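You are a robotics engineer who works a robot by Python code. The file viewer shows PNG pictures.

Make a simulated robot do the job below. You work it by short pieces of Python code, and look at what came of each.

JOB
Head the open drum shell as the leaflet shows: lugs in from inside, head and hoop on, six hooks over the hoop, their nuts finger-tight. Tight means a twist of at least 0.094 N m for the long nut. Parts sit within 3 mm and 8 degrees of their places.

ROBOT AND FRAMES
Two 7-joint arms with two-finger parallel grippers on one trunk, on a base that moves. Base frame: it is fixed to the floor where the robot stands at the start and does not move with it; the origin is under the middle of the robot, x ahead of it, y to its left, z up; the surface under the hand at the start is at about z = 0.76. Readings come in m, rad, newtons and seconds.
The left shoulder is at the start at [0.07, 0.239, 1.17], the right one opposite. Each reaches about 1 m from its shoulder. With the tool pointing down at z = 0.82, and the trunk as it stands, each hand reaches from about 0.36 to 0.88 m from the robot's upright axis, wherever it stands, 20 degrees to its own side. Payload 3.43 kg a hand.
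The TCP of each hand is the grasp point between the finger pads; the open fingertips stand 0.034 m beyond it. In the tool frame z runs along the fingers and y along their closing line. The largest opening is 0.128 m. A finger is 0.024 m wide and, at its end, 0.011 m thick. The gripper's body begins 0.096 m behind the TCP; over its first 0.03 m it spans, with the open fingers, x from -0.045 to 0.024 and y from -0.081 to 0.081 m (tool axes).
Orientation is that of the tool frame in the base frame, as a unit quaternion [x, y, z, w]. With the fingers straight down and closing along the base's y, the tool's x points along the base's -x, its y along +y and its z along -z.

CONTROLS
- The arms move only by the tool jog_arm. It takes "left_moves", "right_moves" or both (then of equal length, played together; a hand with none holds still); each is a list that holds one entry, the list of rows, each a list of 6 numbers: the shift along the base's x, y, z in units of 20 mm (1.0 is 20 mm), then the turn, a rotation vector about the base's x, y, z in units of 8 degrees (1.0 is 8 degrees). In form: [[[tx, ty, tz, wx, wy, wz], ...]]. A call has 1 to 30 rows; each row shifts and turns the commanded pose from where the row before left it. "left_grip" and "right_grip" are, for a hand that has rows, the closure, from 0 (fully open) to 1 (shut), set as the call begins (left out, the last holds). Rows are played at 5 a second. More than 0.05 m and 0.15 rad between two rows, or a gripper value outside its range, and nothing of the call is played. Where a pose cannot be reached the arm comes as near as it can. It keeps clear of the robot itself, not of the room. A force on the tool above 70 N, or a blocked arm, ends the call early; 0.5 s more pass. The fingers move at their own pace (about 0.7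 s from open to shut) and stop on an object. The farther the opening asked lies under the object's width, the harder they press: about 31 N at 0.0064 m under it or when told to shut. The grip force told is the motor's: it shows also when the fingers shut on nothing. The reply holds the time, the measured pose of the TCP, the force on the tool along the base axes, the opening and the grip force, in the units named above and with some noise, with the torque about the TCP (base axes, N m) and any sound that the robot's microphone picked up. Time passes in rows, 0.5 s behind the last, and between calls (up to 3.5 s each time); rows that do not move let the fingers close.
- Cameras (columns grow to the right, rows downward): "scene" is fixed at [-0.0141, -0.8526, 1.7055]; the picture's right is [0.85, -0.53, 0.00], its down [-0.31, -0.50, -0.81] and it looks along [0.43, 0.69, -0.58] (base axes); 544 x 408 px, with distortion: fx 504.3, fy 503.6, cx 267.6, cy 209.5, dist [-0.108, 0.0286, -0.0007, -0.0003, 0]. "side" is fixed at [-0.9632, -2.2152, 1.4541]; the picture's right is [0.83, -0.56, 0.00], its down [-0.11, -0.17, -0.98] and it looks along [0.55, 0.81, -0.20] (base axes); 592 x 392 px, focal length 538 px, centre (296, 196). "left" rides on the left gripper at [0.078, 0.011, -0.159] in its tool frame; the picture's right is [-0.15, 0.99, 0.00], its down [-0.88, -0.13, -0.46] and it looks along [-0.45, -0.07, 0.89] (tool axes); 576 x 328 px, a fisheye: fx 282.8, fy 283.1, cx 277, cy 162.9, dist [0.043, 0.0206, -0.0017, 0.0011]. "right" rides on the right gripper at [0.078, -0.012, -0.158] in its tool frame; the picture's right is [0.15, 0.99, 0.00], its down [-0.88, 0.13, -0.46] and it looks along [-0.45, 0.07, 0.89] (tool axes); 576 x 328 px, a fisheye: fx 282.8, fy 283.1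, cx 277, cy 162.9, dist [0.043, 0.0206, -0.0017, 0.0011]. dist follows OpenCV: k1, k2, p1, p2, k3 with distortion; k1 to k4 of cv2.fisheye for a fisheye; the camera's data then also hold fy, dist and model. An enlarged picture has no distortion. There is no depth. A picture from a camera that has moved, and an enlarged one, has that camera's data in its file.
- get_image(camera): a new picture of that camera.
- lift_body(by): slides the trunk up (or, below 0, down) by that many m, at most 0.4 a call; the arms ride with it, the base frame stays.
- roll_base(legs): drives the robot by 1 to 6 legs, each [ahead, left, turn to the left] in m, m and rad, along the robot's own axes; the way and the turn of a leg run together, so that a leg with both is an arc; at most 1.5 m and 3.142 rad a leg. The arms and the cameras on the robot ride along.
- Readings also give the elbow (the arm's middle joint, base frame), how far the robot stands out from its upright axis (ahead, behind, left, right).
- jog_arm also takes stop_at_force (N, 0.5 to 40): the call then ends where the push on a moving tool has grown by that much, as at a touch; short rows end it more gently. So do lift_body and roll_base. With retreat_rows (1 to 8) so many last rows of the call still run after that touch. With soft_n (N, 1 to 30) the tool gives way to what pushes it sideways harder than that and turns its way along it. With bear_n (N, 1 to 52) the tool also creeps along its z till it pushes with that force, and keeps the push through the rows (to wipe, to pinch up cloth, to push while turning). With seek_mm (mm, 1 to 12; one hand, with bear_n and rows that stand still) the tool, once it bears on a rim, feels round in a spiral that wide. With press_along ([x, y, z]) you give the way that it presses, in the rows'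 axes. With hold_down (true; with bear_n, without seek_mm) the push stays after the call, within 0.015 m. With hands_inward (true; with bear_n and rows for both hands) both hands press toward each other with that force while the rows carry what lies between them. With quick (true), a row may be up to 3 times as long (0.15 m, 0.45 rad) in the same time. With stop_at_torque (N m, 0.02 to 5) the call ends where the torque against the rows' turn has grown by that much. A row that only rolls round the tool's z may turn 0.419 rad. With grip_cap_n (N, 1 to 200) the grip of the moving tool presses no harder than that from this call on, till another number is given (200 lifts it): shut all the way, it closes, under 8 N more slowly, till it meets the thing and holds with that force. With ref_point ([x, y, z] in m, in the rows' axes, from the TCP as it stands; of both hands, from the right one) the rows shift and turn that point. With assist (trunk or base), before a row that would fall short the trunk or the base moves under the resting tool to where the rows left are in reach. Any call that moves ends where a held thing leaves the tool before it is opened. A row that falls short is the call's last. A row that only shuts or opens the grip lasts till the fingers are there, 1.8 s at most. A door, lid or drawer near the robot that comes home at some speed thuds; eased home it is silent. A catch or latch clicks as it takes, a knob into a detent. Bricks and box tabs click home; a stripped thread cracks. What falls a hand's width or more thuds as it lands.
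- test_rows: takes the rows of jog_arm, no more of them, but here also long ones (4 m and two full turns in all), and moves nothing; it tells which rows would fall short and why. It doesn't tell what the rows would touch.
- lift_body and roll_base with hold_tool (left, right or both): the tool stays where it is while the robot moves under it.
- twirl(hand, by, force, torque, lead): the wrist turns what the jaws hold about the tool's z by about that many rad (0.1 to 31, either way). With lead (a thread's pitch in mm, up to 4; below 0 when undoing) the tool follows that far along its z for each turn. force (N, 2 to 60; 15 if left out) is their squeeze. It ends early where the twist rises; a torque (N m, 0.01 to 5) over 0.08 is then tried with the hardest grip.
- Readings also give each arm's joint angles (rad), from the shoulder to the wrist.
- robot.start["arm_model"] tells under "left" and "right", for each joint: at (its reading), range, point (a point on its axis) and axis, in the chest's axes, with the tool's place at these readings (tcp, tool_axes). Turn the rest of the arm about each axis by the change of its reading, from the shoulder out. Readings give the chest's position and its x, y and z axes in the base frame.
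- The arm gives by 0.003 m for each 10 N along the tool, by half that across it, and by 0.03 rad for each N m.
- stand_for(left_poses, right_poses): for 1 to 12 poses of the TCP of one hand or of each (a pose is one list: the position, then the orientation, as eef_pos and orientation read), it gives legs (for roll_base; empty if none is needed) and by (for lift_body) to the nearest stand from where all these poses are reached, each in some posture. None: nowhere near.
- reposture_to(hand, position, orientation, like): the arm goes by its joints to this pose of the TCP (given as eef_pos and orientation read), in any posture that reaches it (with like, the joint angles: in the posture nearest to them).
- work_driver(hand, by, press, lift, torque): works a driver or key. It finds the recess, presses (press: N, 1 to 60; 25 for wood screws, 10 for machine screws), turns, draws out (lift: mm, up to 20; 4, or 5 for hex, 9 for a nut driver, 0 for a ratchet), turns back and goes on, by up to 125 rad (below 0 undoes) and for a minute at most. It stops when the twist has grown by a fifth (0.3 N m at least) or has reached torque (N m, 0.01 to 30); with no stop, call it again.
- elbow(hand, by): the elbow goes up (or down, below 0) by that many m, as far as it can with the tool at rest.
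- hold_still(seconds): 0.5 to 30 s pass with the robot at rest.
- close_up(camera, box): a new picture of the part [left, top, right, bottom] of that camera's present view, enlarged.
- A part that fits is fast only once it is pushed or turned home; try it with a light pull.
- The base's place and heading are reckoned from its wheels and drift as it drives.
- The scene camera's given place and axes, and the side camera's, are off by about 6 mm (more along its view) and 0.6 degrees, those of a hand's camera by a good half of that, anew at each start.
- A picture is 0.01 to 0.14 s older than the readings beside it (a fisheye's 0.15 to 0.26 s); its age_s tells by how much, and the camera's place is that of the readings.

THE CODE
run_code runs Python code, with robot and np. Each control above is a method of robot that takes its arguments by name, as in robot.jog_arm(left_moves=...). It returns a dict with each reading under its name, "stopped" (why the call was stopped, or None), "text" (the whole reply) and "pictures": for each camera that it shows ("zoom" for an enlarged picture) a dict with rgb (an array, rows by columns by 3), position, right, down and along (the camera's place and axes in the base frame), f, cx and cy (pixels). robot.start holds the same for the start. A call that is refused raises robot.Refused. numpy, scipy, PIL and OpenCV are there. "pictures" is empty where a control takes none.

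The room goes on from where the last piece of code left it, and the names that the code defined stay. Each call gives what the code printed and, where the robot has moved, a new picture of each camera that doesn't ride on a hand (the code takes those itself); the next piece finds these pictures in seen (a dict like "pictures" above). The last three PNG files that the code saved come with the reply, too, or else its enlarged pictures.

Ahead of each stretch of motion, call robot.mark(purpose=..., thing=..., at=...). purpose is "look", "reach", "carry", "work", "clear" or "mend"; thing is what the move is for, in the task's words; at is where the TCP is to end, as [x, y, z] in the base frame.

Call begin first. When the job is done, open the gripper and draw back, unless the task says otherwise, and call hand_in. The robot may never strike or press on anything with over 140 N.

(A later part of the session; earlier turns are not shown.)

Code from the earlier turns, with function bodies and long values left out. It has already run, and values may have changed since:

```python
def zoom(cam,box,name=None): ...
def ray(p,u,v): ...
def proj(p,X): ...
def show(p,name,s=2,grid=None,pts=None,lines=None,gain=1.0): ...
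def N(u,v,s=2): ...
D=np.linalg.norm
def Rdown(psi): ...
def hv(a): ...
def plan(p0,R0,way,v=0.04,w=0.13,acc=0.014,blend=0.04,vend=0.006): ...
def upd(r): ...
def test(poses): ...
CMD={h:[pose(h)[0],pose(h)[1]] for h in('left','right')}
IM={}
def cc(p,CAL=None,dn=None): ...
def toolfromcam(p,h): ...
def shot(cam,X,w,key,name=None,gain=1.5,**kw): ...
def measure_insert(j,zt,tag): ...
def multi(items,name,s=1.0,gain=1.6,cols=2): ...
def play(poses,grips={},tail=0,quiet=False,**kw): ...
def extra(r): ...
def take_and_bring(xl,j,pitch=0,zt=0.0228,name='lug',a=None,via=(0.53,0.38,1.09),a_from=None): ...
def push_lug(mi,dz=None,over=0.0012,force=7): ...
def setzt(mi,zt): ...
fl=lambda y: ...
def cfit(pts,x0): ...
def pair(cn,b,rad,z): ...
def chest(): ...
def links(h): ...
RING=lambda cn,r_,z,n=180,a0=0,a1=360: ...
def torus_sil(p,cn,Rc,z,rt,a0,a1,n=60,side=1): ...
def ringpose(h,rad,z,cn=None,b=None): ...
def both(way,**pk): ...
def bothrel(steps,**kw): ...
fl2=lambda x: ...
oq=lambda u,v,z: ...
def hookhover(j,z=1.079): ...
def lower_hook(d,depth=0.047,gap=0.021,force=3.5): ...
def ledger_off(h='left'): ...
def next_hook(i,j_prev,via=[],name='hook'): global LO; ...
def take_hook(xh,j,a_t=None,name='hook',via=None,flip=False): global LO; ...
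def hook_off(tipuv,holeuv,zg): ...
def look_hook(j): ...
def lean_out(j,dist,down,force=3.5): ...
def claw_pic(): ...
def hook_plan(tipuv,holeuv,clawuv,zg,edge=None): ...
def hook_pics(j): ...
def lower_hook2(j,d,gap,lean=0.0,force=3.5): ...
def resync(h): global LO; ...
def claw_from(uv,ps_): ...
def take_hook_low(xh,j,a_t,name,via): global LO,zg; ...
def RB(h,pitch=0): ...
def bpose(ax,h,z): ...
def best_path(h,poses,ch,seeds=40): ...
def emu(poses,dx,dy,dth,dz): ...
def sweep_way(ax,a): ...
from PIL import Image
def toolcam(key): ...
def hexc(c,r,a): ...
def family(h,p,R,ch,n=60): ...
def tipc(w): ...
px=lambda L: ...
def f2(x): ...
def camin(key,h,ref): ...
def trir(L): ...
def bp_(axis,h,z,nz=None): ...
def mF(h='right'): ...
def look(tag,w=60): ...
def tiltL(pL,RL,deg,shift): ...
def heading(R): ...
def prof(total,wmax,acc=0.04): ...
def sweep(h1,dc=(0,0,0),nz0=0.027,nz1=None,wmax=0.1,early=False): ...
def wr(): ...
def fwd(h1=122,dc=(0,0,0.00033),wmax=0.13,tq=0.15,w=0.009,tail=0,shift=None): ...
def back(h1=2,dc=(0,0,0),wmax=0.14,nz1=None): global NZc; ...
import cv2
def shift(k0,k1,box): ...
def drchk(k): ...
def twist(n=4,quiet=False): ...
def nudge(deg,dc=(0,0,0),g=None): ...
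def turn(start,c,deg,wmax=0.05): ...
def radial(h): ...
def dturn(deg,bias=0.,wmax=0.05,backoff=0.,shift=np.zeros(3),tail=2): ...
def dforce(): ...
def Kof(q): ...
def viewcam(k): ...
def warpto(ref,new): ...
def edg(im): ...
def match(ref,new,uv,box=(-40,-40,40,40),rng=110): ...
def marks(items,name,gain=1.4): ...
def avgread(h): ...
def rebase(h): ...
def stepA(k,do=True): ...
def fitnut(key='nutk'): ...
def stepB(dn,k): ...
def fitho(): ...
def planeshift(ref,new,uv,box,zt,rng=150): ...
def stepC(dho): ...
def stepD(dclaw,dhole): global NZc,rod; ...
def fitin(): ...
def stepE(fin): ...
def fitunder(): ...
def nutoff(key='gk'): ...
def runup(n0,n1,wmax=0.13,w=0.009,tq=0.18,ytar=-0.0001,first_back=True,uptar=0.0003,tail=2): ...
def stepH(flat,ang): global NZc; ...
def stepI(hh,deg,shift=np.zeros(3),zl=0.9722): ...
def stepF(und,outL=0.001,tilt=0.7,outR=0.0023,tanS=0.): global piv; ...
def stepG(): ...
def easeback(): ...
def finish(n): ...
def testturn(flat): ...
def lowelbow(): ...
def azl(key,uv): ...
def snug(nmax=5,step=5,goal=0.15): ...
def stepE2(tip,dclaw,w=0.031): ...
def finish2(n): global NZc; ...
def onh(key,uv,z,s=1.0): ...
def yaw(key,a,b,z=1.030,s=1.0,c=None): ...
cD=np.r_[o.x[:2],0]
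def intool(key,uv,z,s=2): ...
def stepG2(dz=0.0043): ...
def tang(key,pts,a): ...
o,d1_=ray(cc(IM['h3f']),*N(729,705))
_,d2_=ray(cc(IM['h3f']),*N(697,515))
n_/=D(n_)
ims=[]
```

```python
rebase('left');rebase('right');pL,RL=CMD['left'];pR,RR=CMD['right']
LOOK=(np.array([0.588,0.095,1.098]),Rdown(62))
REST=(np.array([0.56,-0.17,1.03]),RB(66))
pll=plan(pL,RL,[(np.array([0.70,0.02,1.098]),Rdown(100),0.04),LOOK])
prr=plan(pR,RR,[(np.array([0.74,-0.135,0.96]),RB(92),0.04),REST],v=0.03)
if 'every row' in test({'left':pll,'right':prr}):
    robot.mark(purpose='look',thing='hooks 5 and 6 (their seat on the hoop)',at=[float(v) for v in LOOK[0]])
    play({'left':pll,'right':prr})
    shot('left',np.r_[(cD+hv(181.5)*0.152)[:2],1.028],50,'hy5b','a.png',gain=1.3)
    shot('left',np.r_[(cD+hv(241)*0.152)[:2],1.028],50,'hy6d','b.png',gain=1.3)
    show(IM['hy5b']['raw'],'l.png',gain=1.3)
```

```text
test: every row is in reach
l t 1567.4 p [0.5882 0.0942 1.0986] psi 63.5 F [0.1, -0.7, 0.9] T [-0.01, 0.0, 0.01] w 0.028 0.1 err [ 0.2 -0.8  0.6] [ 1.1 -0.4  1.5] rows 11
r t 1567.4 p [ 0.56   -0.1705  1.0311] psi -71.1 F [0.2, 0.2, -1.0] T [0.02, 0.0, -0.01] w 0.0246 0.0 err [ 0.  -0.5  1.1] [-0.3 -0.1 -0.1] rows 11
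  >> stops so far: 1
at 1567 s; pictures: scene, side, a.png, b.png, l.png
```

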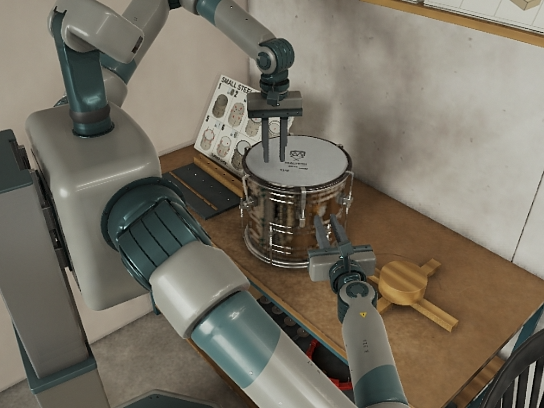

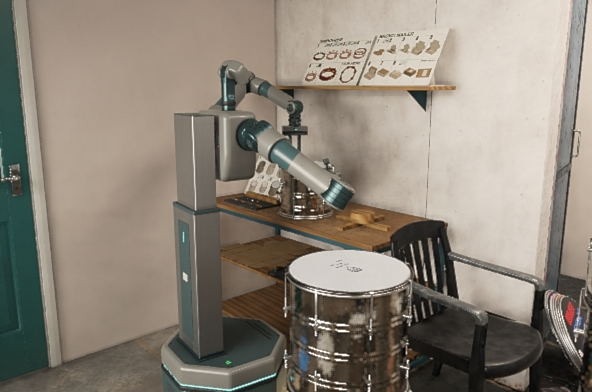

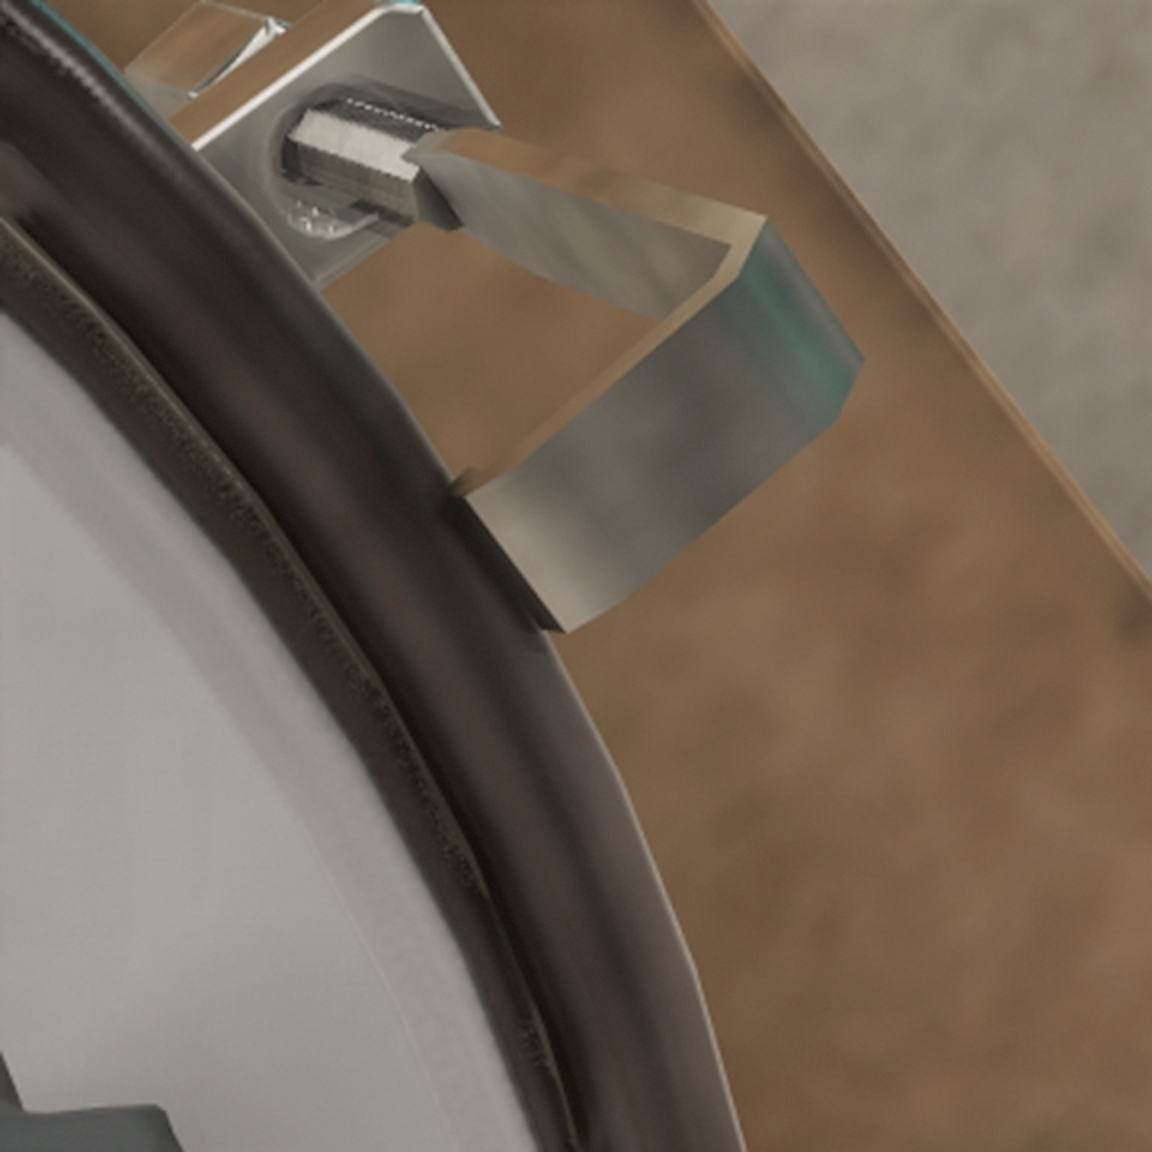

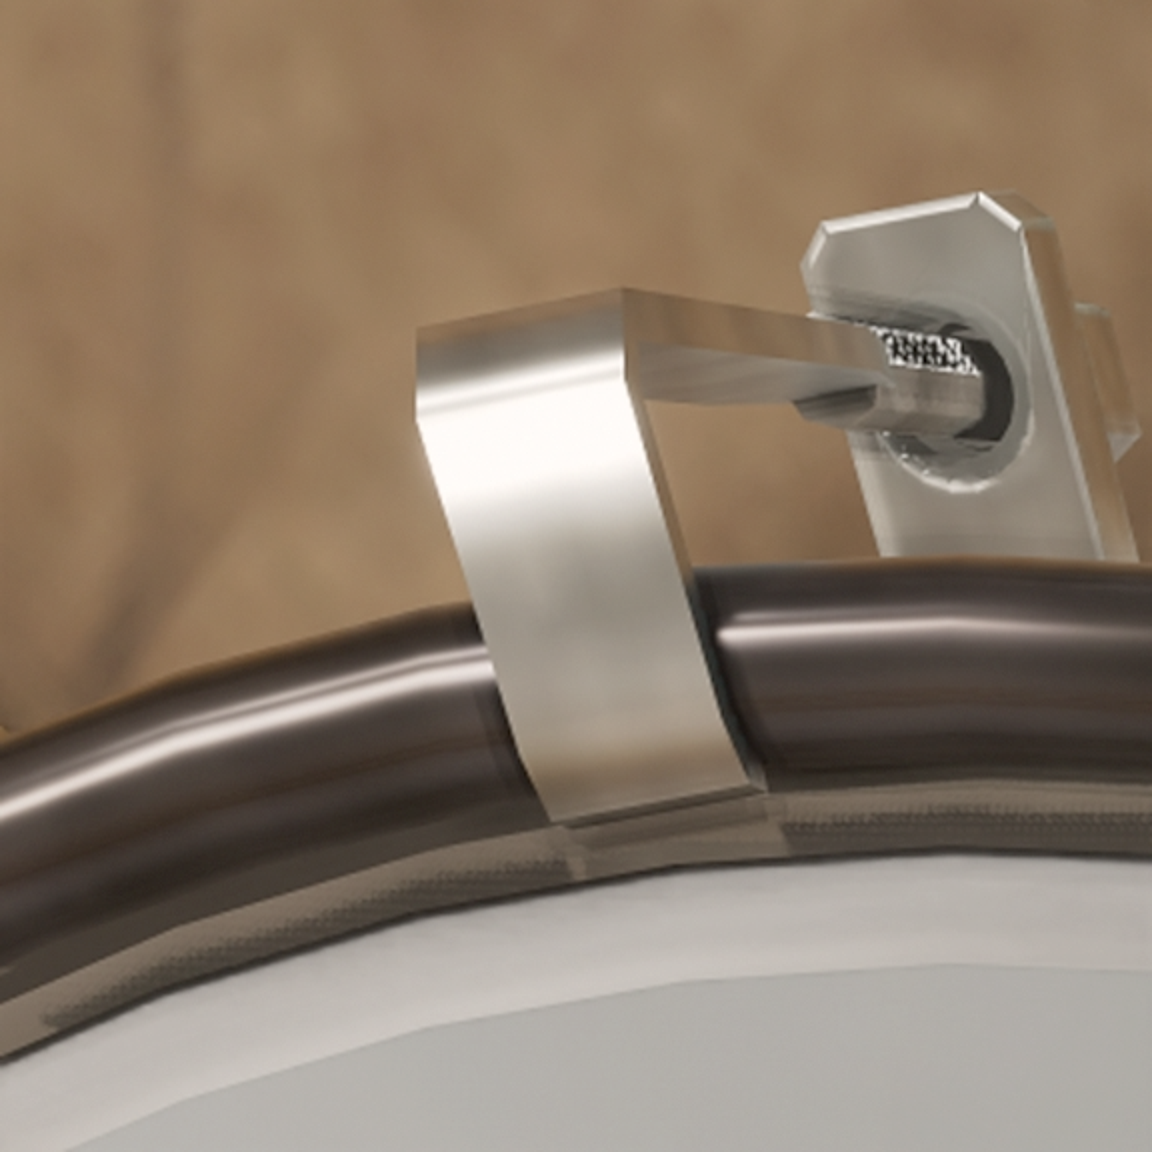

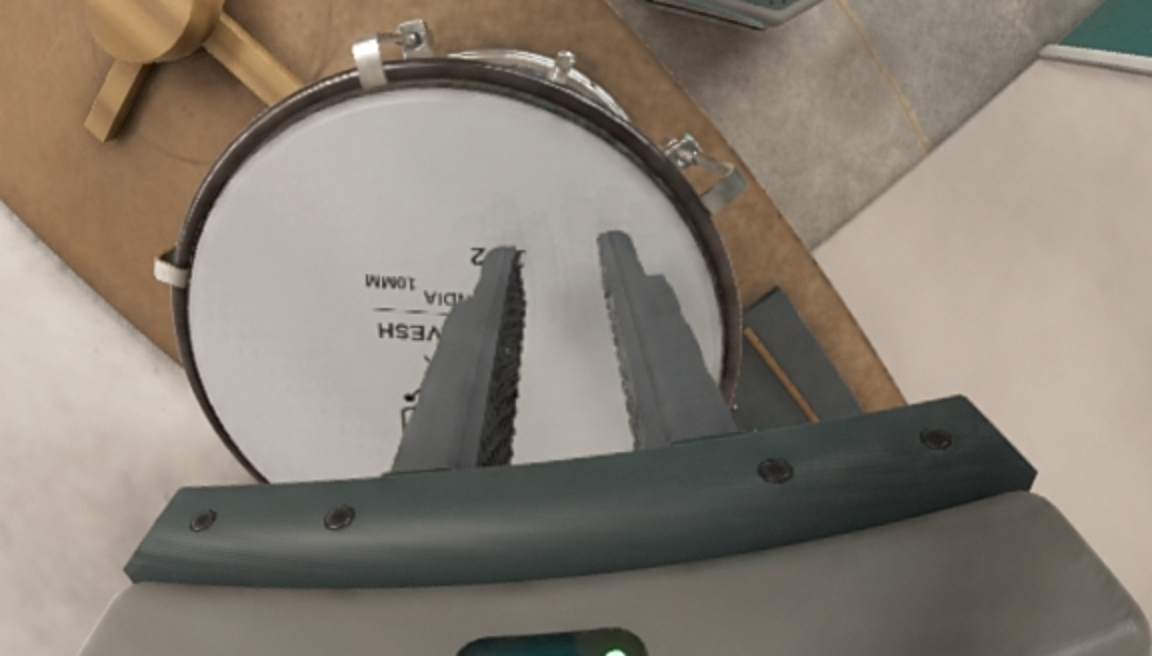

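```python
shot('right',np.r_[(cD+hv(181.5)*0.158)[:2],0.985],110,'p5a','a.png',gain=1.3)
shot('right',np.r_[(cD+hv(181.5)*0.155)[:2],1.022],44,'p5b','b.png',gain=1.3)
shot('scene',np.r_[cD[:2],1.0],130,'p5s','z.png')
```

```text
at 1567 s; pictures: a.png, b.png, z.png
```

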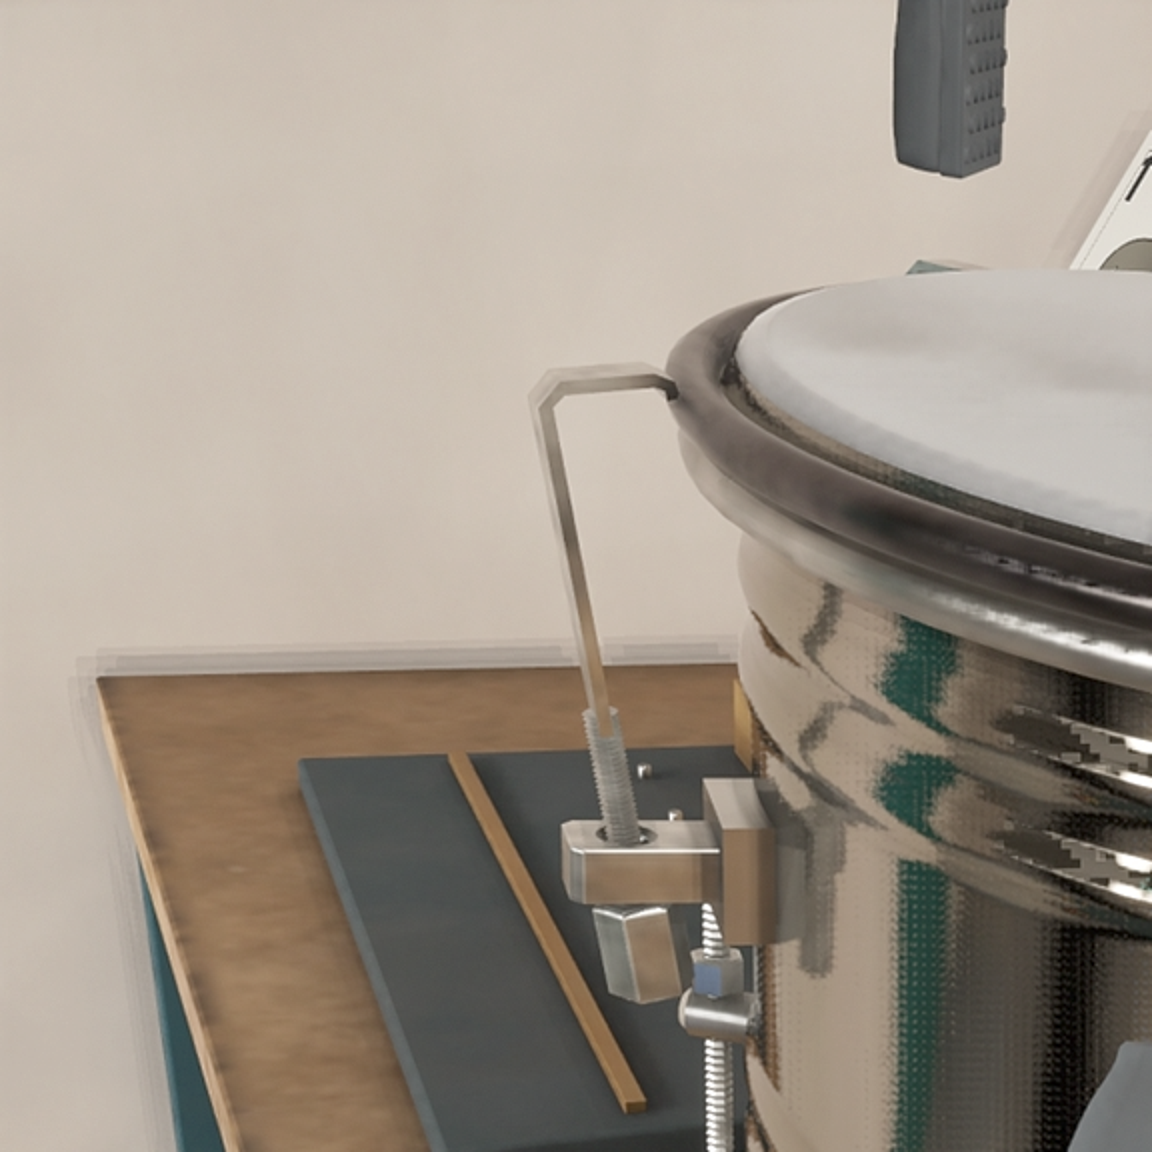

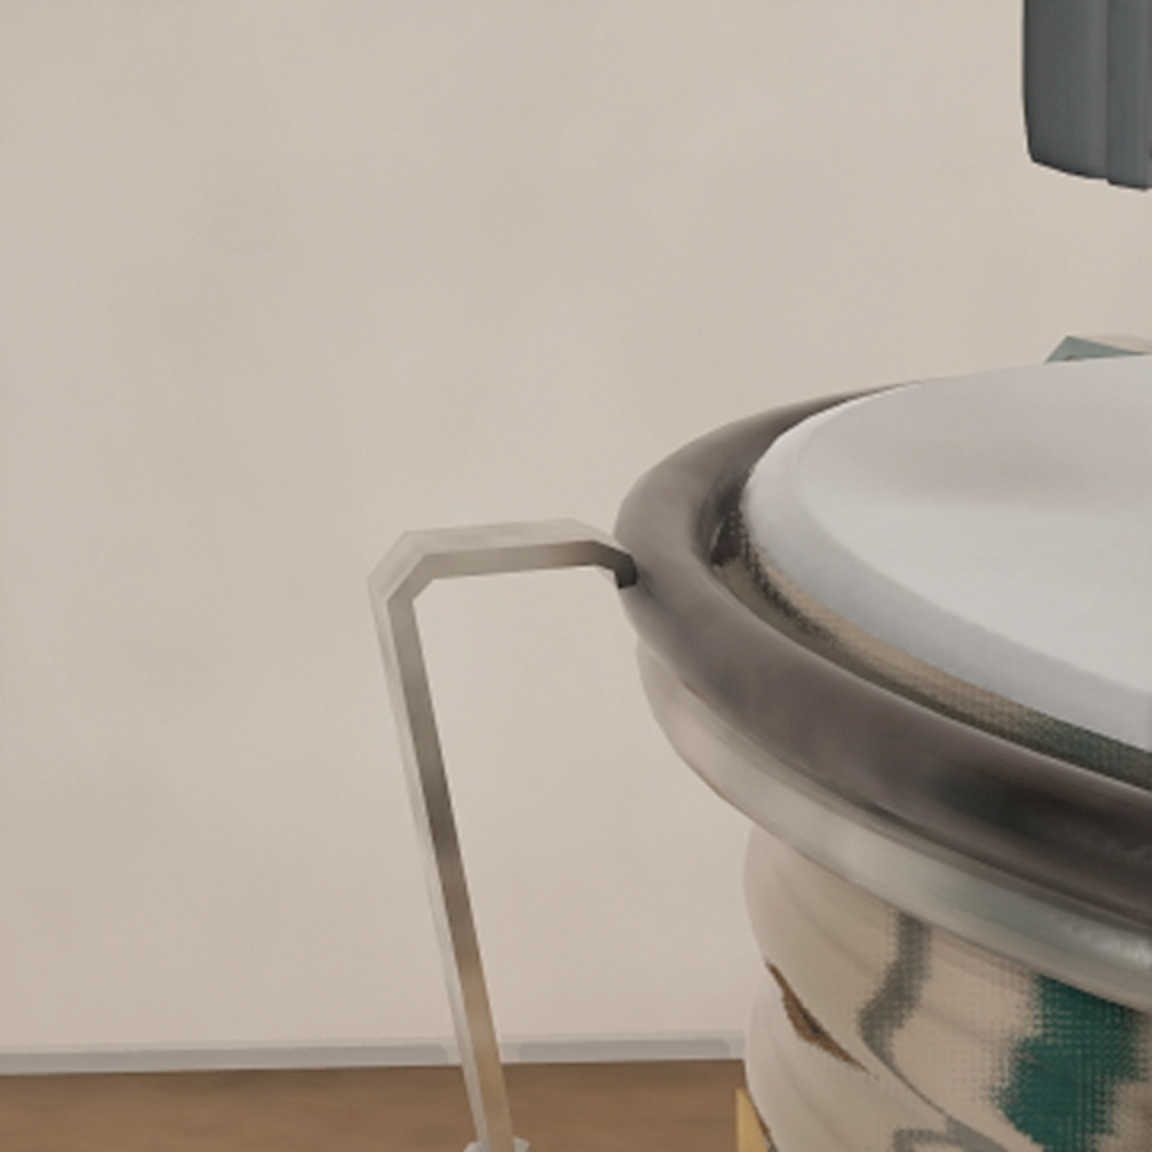

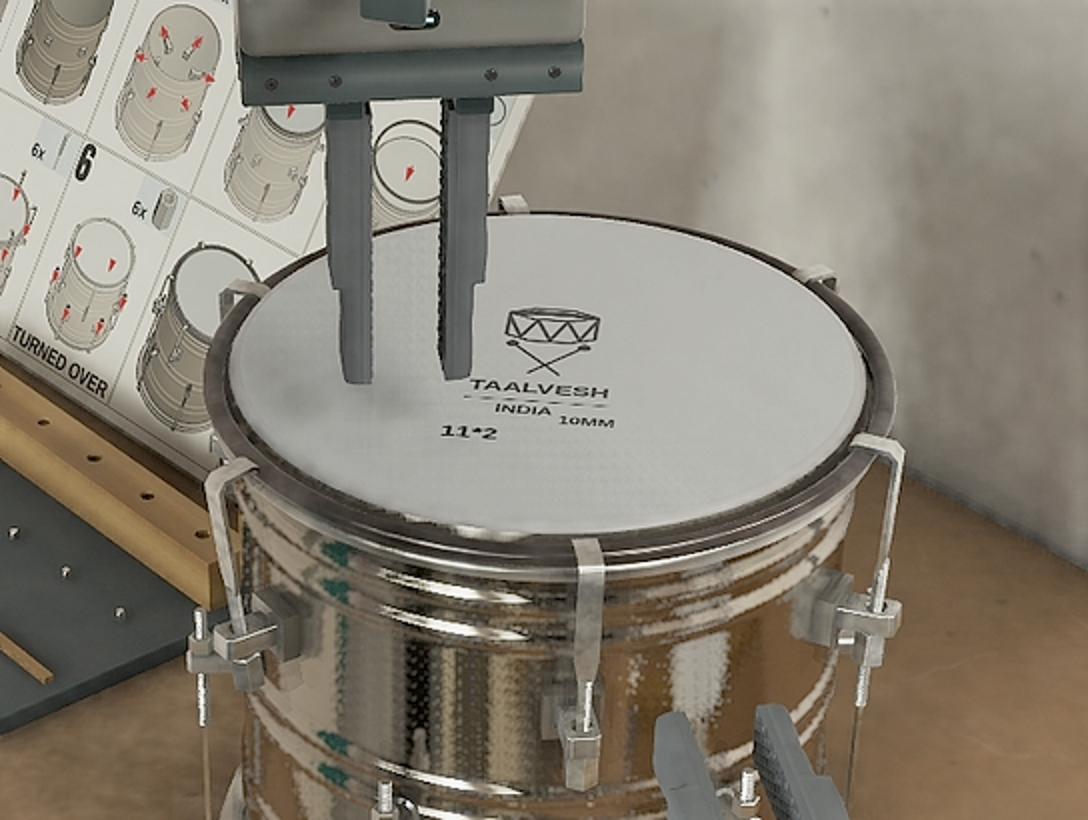

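```python
shot('right',np.r_[(cD+hv(241)*0.152)[:2],1.022],50,'p6b','a.png',gain=1.3)
shot('right',np.r_[(cD+hv(301)*0.152)[:2],1.022],44,'p1b','b.png',gain=1.3)
shot('left',np.r_[(cD+hv(301)*0.152)[:2],1.028],44,'p1l','l.png',gain=1.3)
```

```text
at 1567 s; pictures: a.png, b.png, l.png
```

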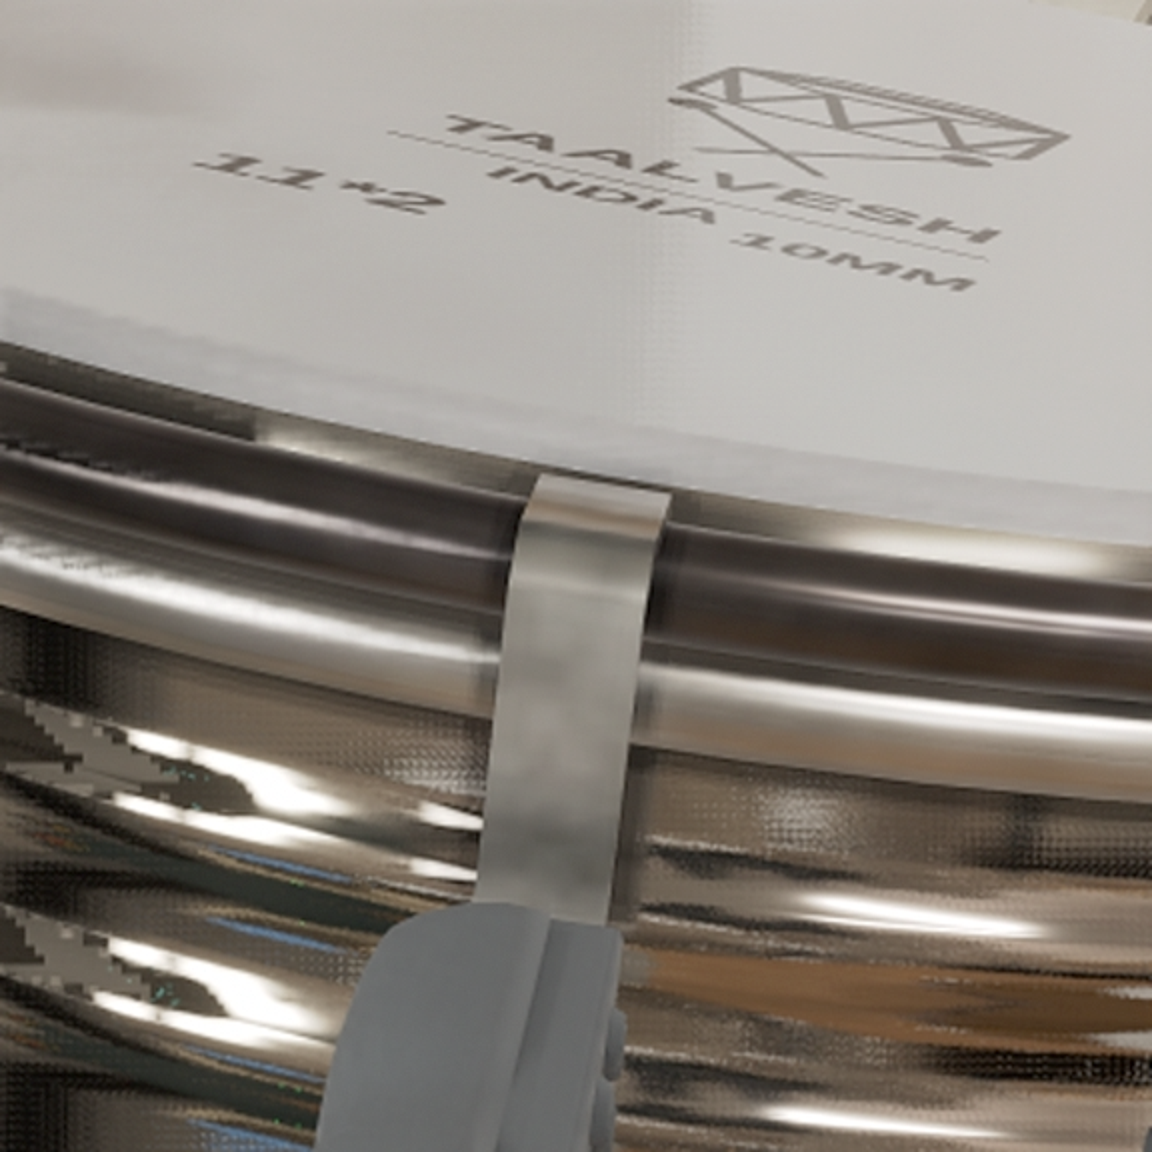

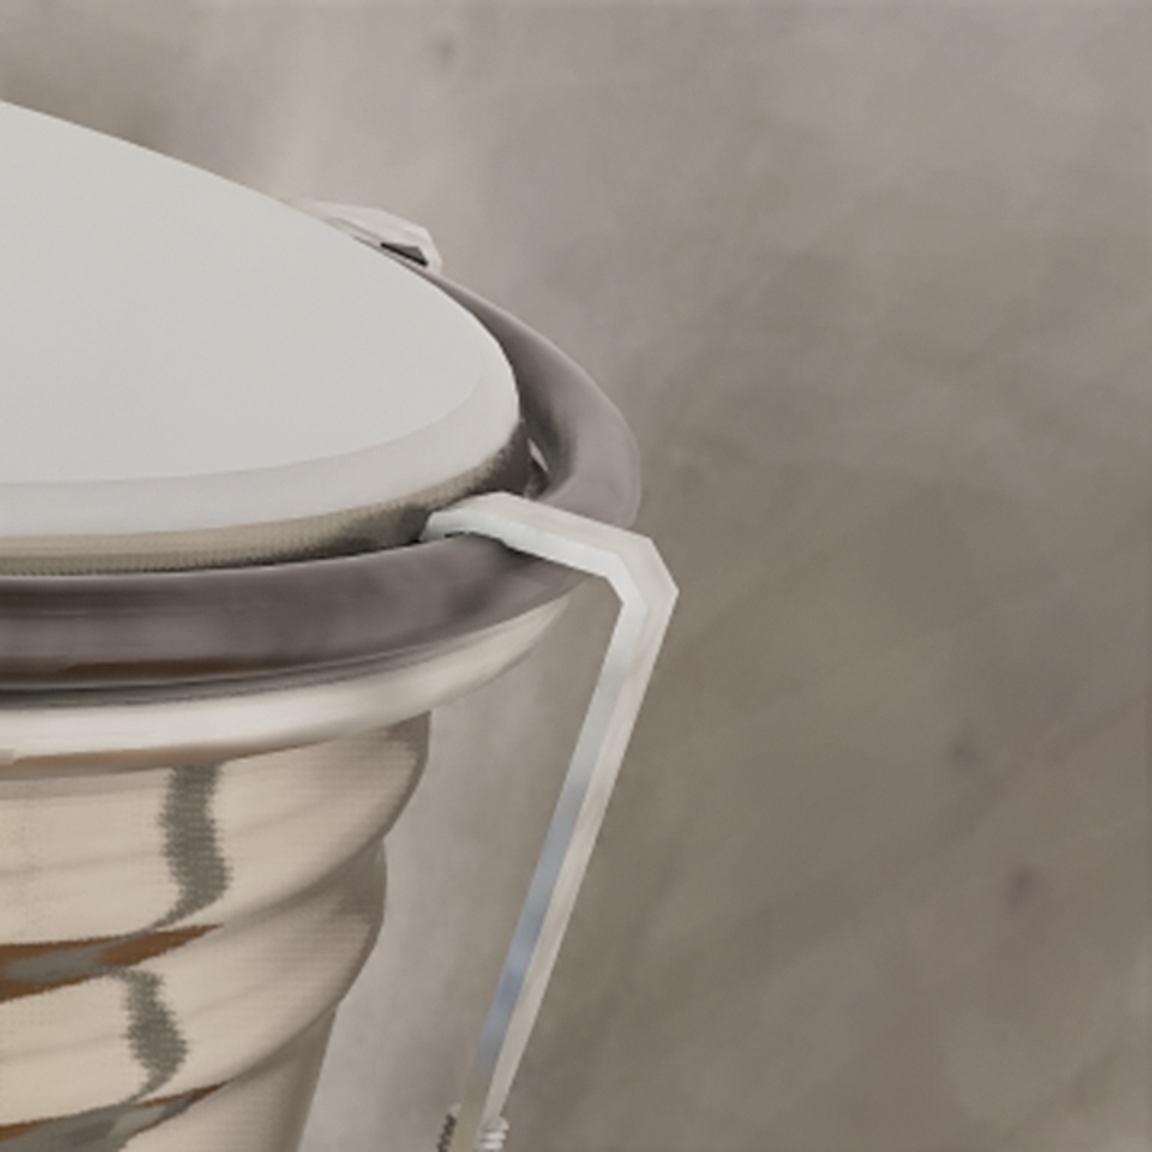

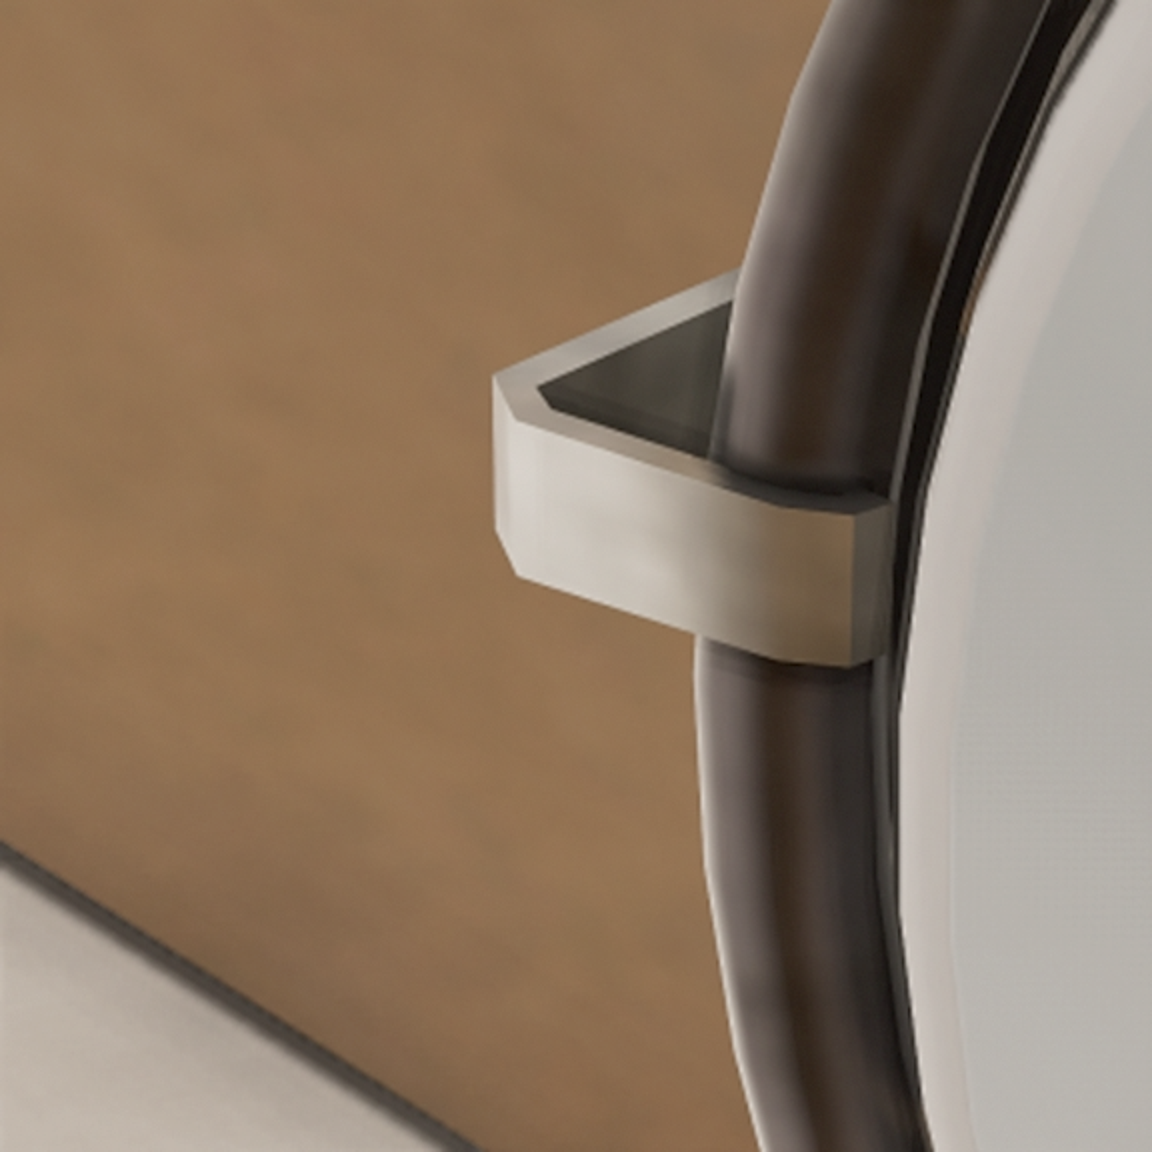

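```python
X5=np.r_[(cD+hv(181.5)*0.158)[:2],1.0];ims=[]
keys=['hk_l','lgk','ik_l','pl6','pl6b','pl6c','pl6d','pl6e','hy6','hk_r','f2','f3','g7','g2','g6','fin6']
for k in keys:
    raw=IM[k]['raw'];u,v=proj(cc(raw),X5)[0];a=np.asarray(raw['rgb']).astype(float);a=(255*(a/255)**(1/1.4)).astype(np.uint8)
    a=cv2.copyMakeBorder(a,200,200,200,200,cv2.BORDER_CONSTANT,value=0);u=int(np.clip(u,-100,676))+200;v=int(np.clip(v,-100,428))+200
    c=cv2.resize(a[v-45:v+45,u-45:u+45],None,fx=4,fy=4,interpolation=cv2.INTER_CUBIC);cv2.putText(c,k,(5,20),cv2.FONT_HERSHEY_SIMPLEX,0.7,(255,0,0),2);ims.append(c)
Image.fromarray(np.concatenate([np.concatenate(ims[i:i+4],1) for i in range(0,16,4)],0)).save('a.png')
```

```text
at 1567 s; pictures: a.png
```

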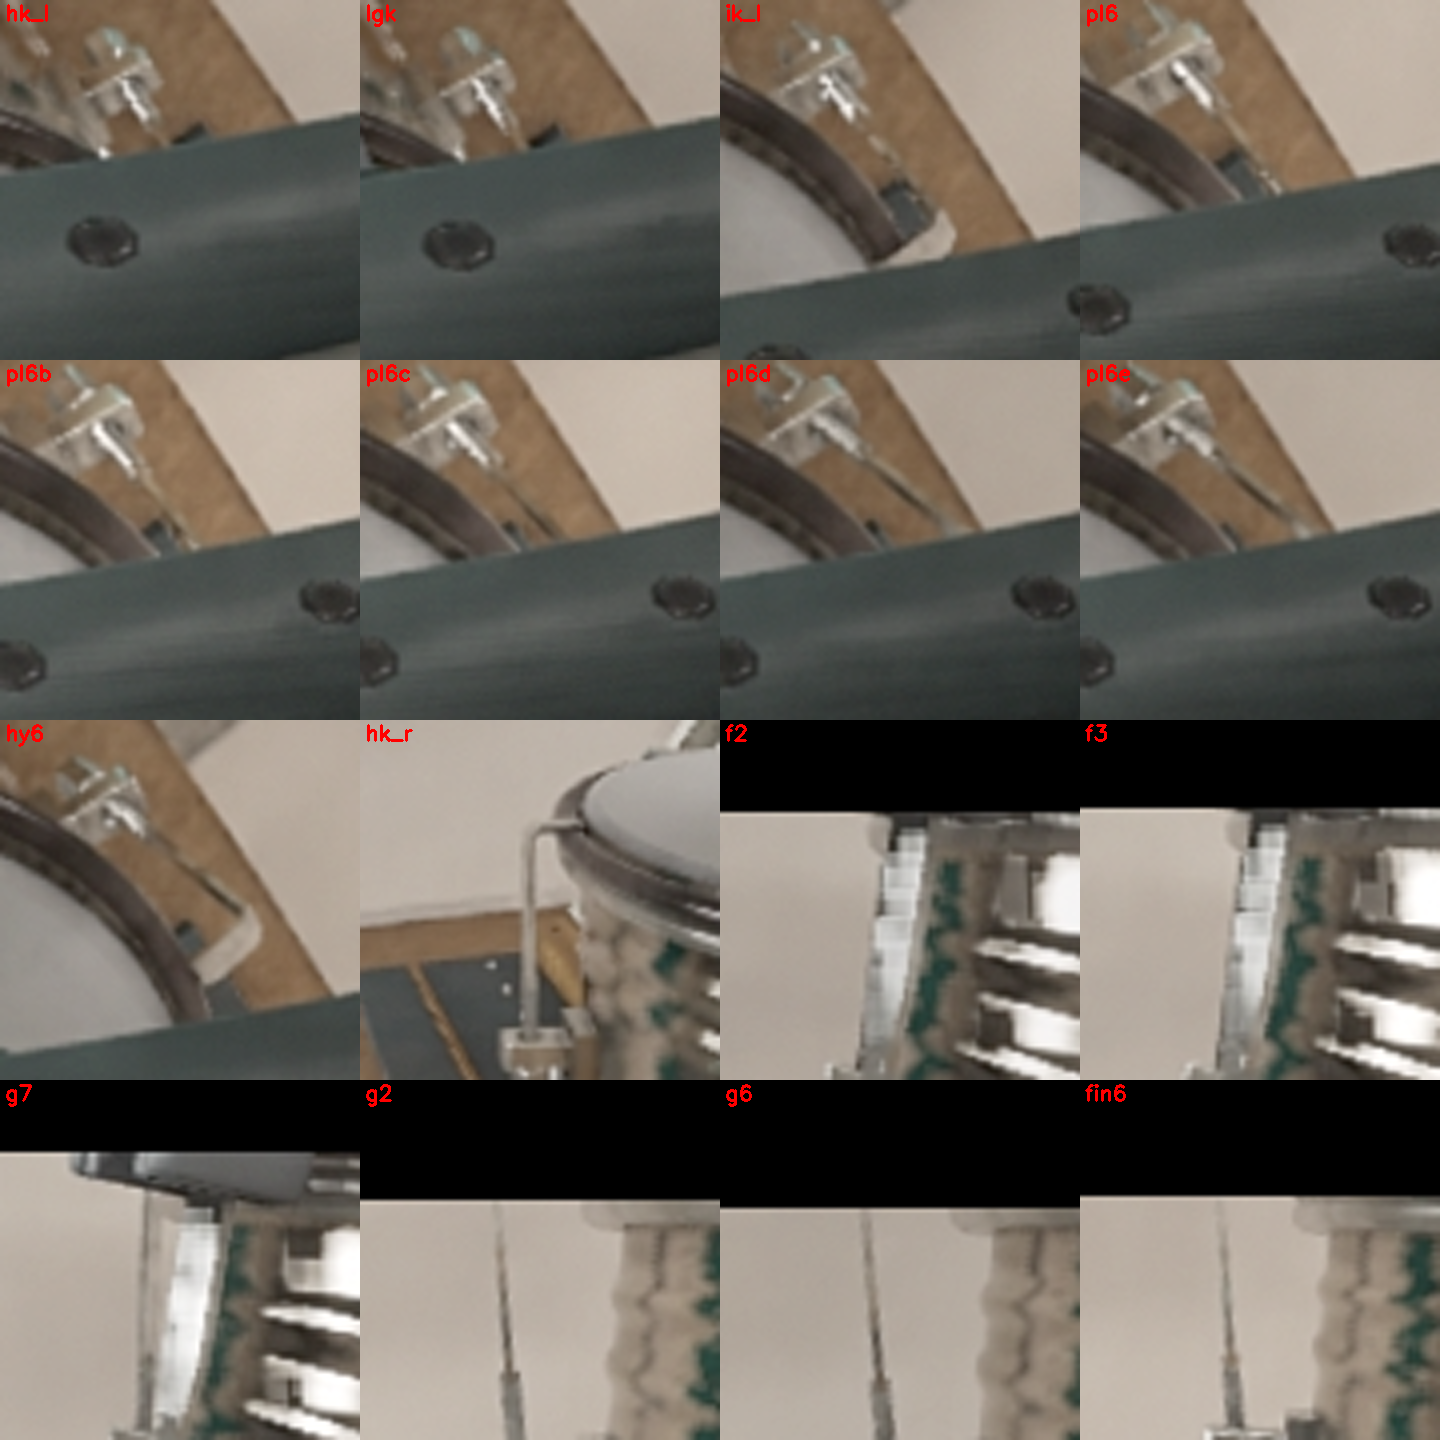

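```python
def fixshot(cam,box,key):
    raw=dict(robot.get_image(camera=cam)['pictures'][cam]);raw['cam']=cam
    p=dict(zoom(cam,box));p['cam']=cam;p['raw']=raw
    if cam in('left','right'): raw['tcp'],raw['R']=toolfromcam(raw,cam);p['tcp'],p['R']=raw['tcp'],raw['R']
    IM[key]=p;return p
def boxof(cam,X,w):
    raw=dict(robot.get_image(camera=cam)['pictures'][cam]);raw['cam']=cam
    if cam in('left','right'): raw['tcp'],raw['R']=toolfromcam(raw,cam)
    u,v=proj(cc(raw),X)[0];H,W=raw['rgb'].shape[:2];u=np.clip(u,w/2,W-w/2);v=np.clip(v,w/2,H-w/2)
    return [int(round(u-w/2)),int(round(v-w/2)),int(round(u-w/2))+w,int(round(v-w/2))+w]
BX={6:boxof('left',np.r_[(cD+hv(241)*0.152)[:2],1.028],50),1:boxof('left',np.r_[(cD+hv(301)*0.152)[:2],1.028],44),5:boxof('left',np.r_[(cD+hv(181.5)*0.152)[:2],1.028],50)}
def snap(tag):
    for k in BX: fixshot('left',BX[k],'c%d_%s'%(k,tag))
def tm(a,b,uv,box,rng=30):
    A=edg(IM[a]['rgb']);B=cv2.copyMakeBorder(edg(IM[b]['rgb']),150,150,150,150,cv2.BORDER_CONSTANT,value=0);u,v=uv[0]//2,uv[1]//2;q=[t//2 for t in box]
    T=A[v+q[1]:v+q[3],u+q[0]:u+q[2]];S=B[150+v+q[1]-rng:150+v+q[3]+rng,150+u+q[0]-rng:150+u+q[2]+rng]
    C=cv2.matchTemplate(S,T,cv2.TM_CCOEFF_NORMED);j,i=np.unravel_index(np.argmax(C),C.shape);d=np.array([i,j],float)
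    if 0<i<C.shape[1]-1 and 0<j<C.shape[0]-1: d+=[0.5*(C[j,i-1]-C[j,i+1])/(C[j,i-1]-2*C[j,i]+C[j,i+1]),0.5*(C[j-1,i]-C[j+1,i])/(C[j-1,i]-2*C[j,i]+C[j+1,i])]
    return (2*(d-rng)).round(1),round(float(C.max()),2)
snap('a');r=upd(robot.hold_still(seconds=10));snap('b');print(r['clock'])
def cmp(a,b):
    print('hook6 shoulder',tm('c6_'+a,'c6_'+b,(520,330),(-140,-80,110,60)),'claw',tm('c6_'+a,'c6_'+b,(655,800),(-130,-70,120,30)),'lug',tm('c6_'+a,'c6_'+b,(920,240),(-140,-70,150,60)),'hoop',tm('c6_'+a,'c6_'+b,(250,900),(-240,-260,200,200)))
    print('hook1 shoulder',tm('c1_'+a,'c1_'+b,(520,470),(-60,-130,100,140)),'claw',tm('c1_'+a,'c1_'+b,(840,585),(-70,-100,50,100)),'hoop',tm('c1_'+a,'c1_'+b,(880,200),(-150,-190,200,200)))
    print('hook5 shoulder',tm('c5_'+a,'c5_'+b,(790,300),(-100,-110,100,130)),'lug',tm('c5_'+a,'c5_'+b,(400,60),(-120,-58,100,50)))
cmp('a','b')
multi([IM['c6_a'],IM['c6_b'],IM['c1_a'],IM['c1_b']],'a.png',s=1.2,gain=1.3)
```

```text
1577.4
hook6 shoulder (array([-9.7,  1.8]), 0.99) claw (array([-9.5,  1.3]), 0.96) lug (array([-10.2,   1.8]), 0.99) hoop (array([-5.9,  0.1]), 0.99)
hook1 shoulder (array([-11.8,   0.9]), 0.97) claw (array([-10.5,   1.1]), 0.95) hoop (array([-10.2,  -0.5]), 0.99)
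hook5 shoulder (array([-13.1,   0.3]), 0.95) lug (array([-12.3,   1.1]), 0.97)
at 1577 s; pictures: scene, side, a.png
```

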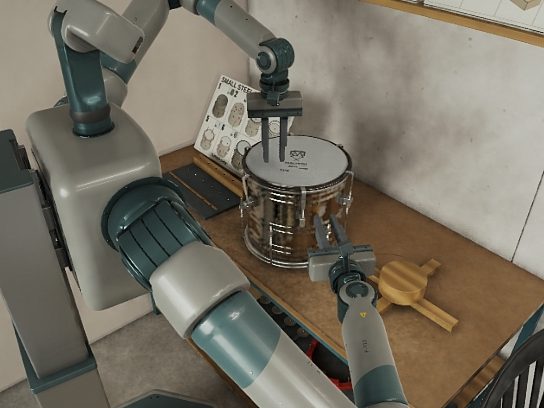

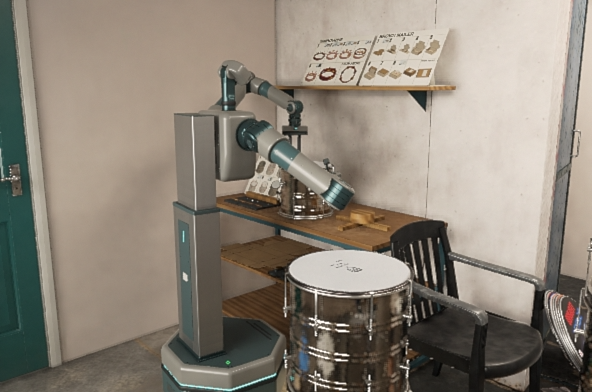

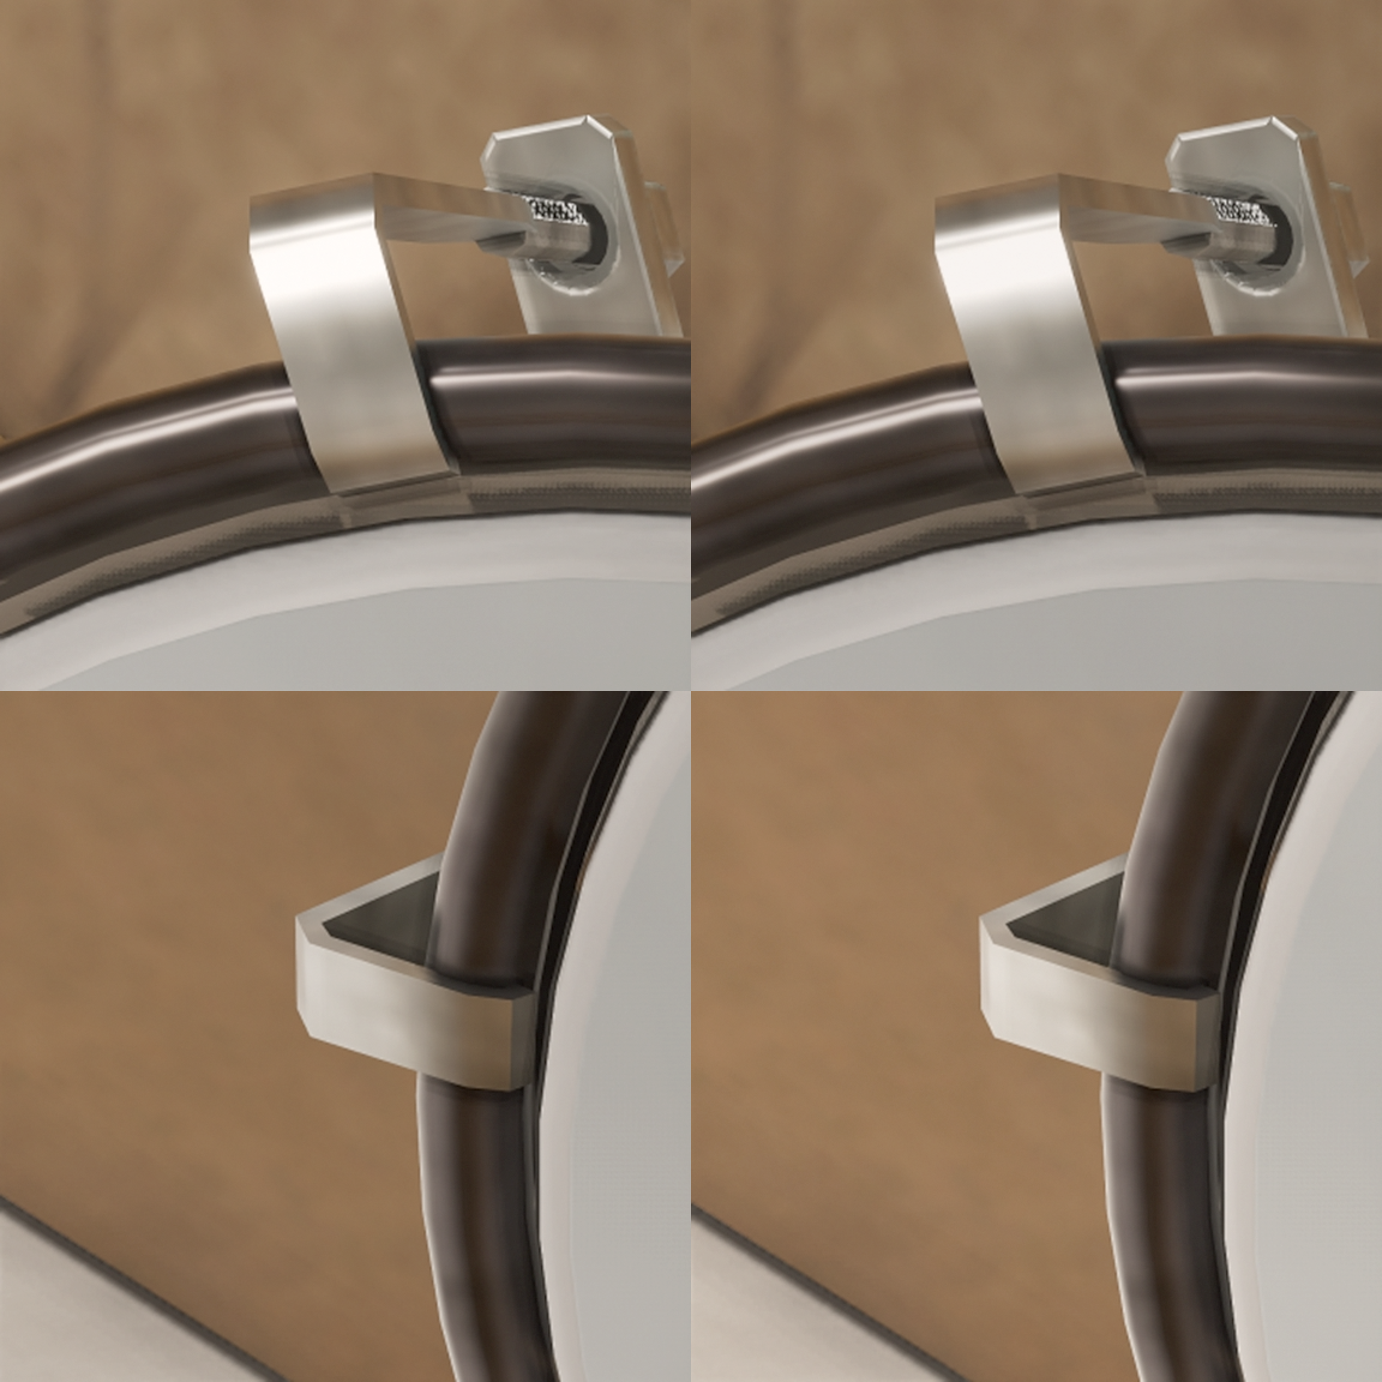

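```python
B3=boxof('scene',np.r_[(cD+hv(62)*0.155)[:2],1.025],40)
fixshot('scene',B3,'c3_b')
r=upd(robot.hold_still(seconds=30));snap('c');fixshot('scene',B3,'c3_c');print(r['clock'])
cmp('b','c');cmp('a','c')
print('hook3 shoulder',tm('c3_b','c3_c',(560,410),(-50,-30,50,20),10),'claw',tm('c3_b','c3_c',(595,452),(-50,-15,50,20),10),'hoop',tm('c3_b','c3_c',(250,500),(-200,-40,200,60),10))
multi([IM['c6_a'],IM['c6_c'],IM['c1_a'],IM['c1_c']],'a.png',s=1.2,gain=1.3)
```

```text
1607.4
hook6 shoulder (array([0.1, 0.1]), 0.99) claw (array([0.1, 0.1]), 0.99) lug (array([0. , 0.1]), 0.99) hoop (array([0.4, 0.1]), 0.99)
hook1 shoulder (array([0.1, 0.1]), 0.99) claw (array([0.1, 0.1]), 0.99) hoop (array([0.1, 0.4]), 0.99)
hook5 shoulder (array([ 0., -0.]), 0.98) lug (array([ 0., -0.]), 1.0)
hook6 shoulder (array([-9.7,  1.9]), 0.99) claw (array([-9.5,  1.5]), 0.96) lug (array([-10.1,   1.9]), 0.99) hoop (array([-5.5,  0.2]), 0.99)
hook1 shoulder (array([-11.1,   1. ]), 0.97) claw (array([-10.4,   1.2]), 0.96) hoop (array([-10.,  -0.]), 0.99)
hook5 shoulder (array([-13.1,   0.3]), 0.95) lug (array([-12.3,   1.1]), 0.97)
hook3 shoulder (array([-0.,  0.]), 1.0) claw (array([ 0.1, -0. ]), 1.0) hoop (array([0., 0.]), 1.0)
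at 1607 s; pictures: scene, side, a.png
```

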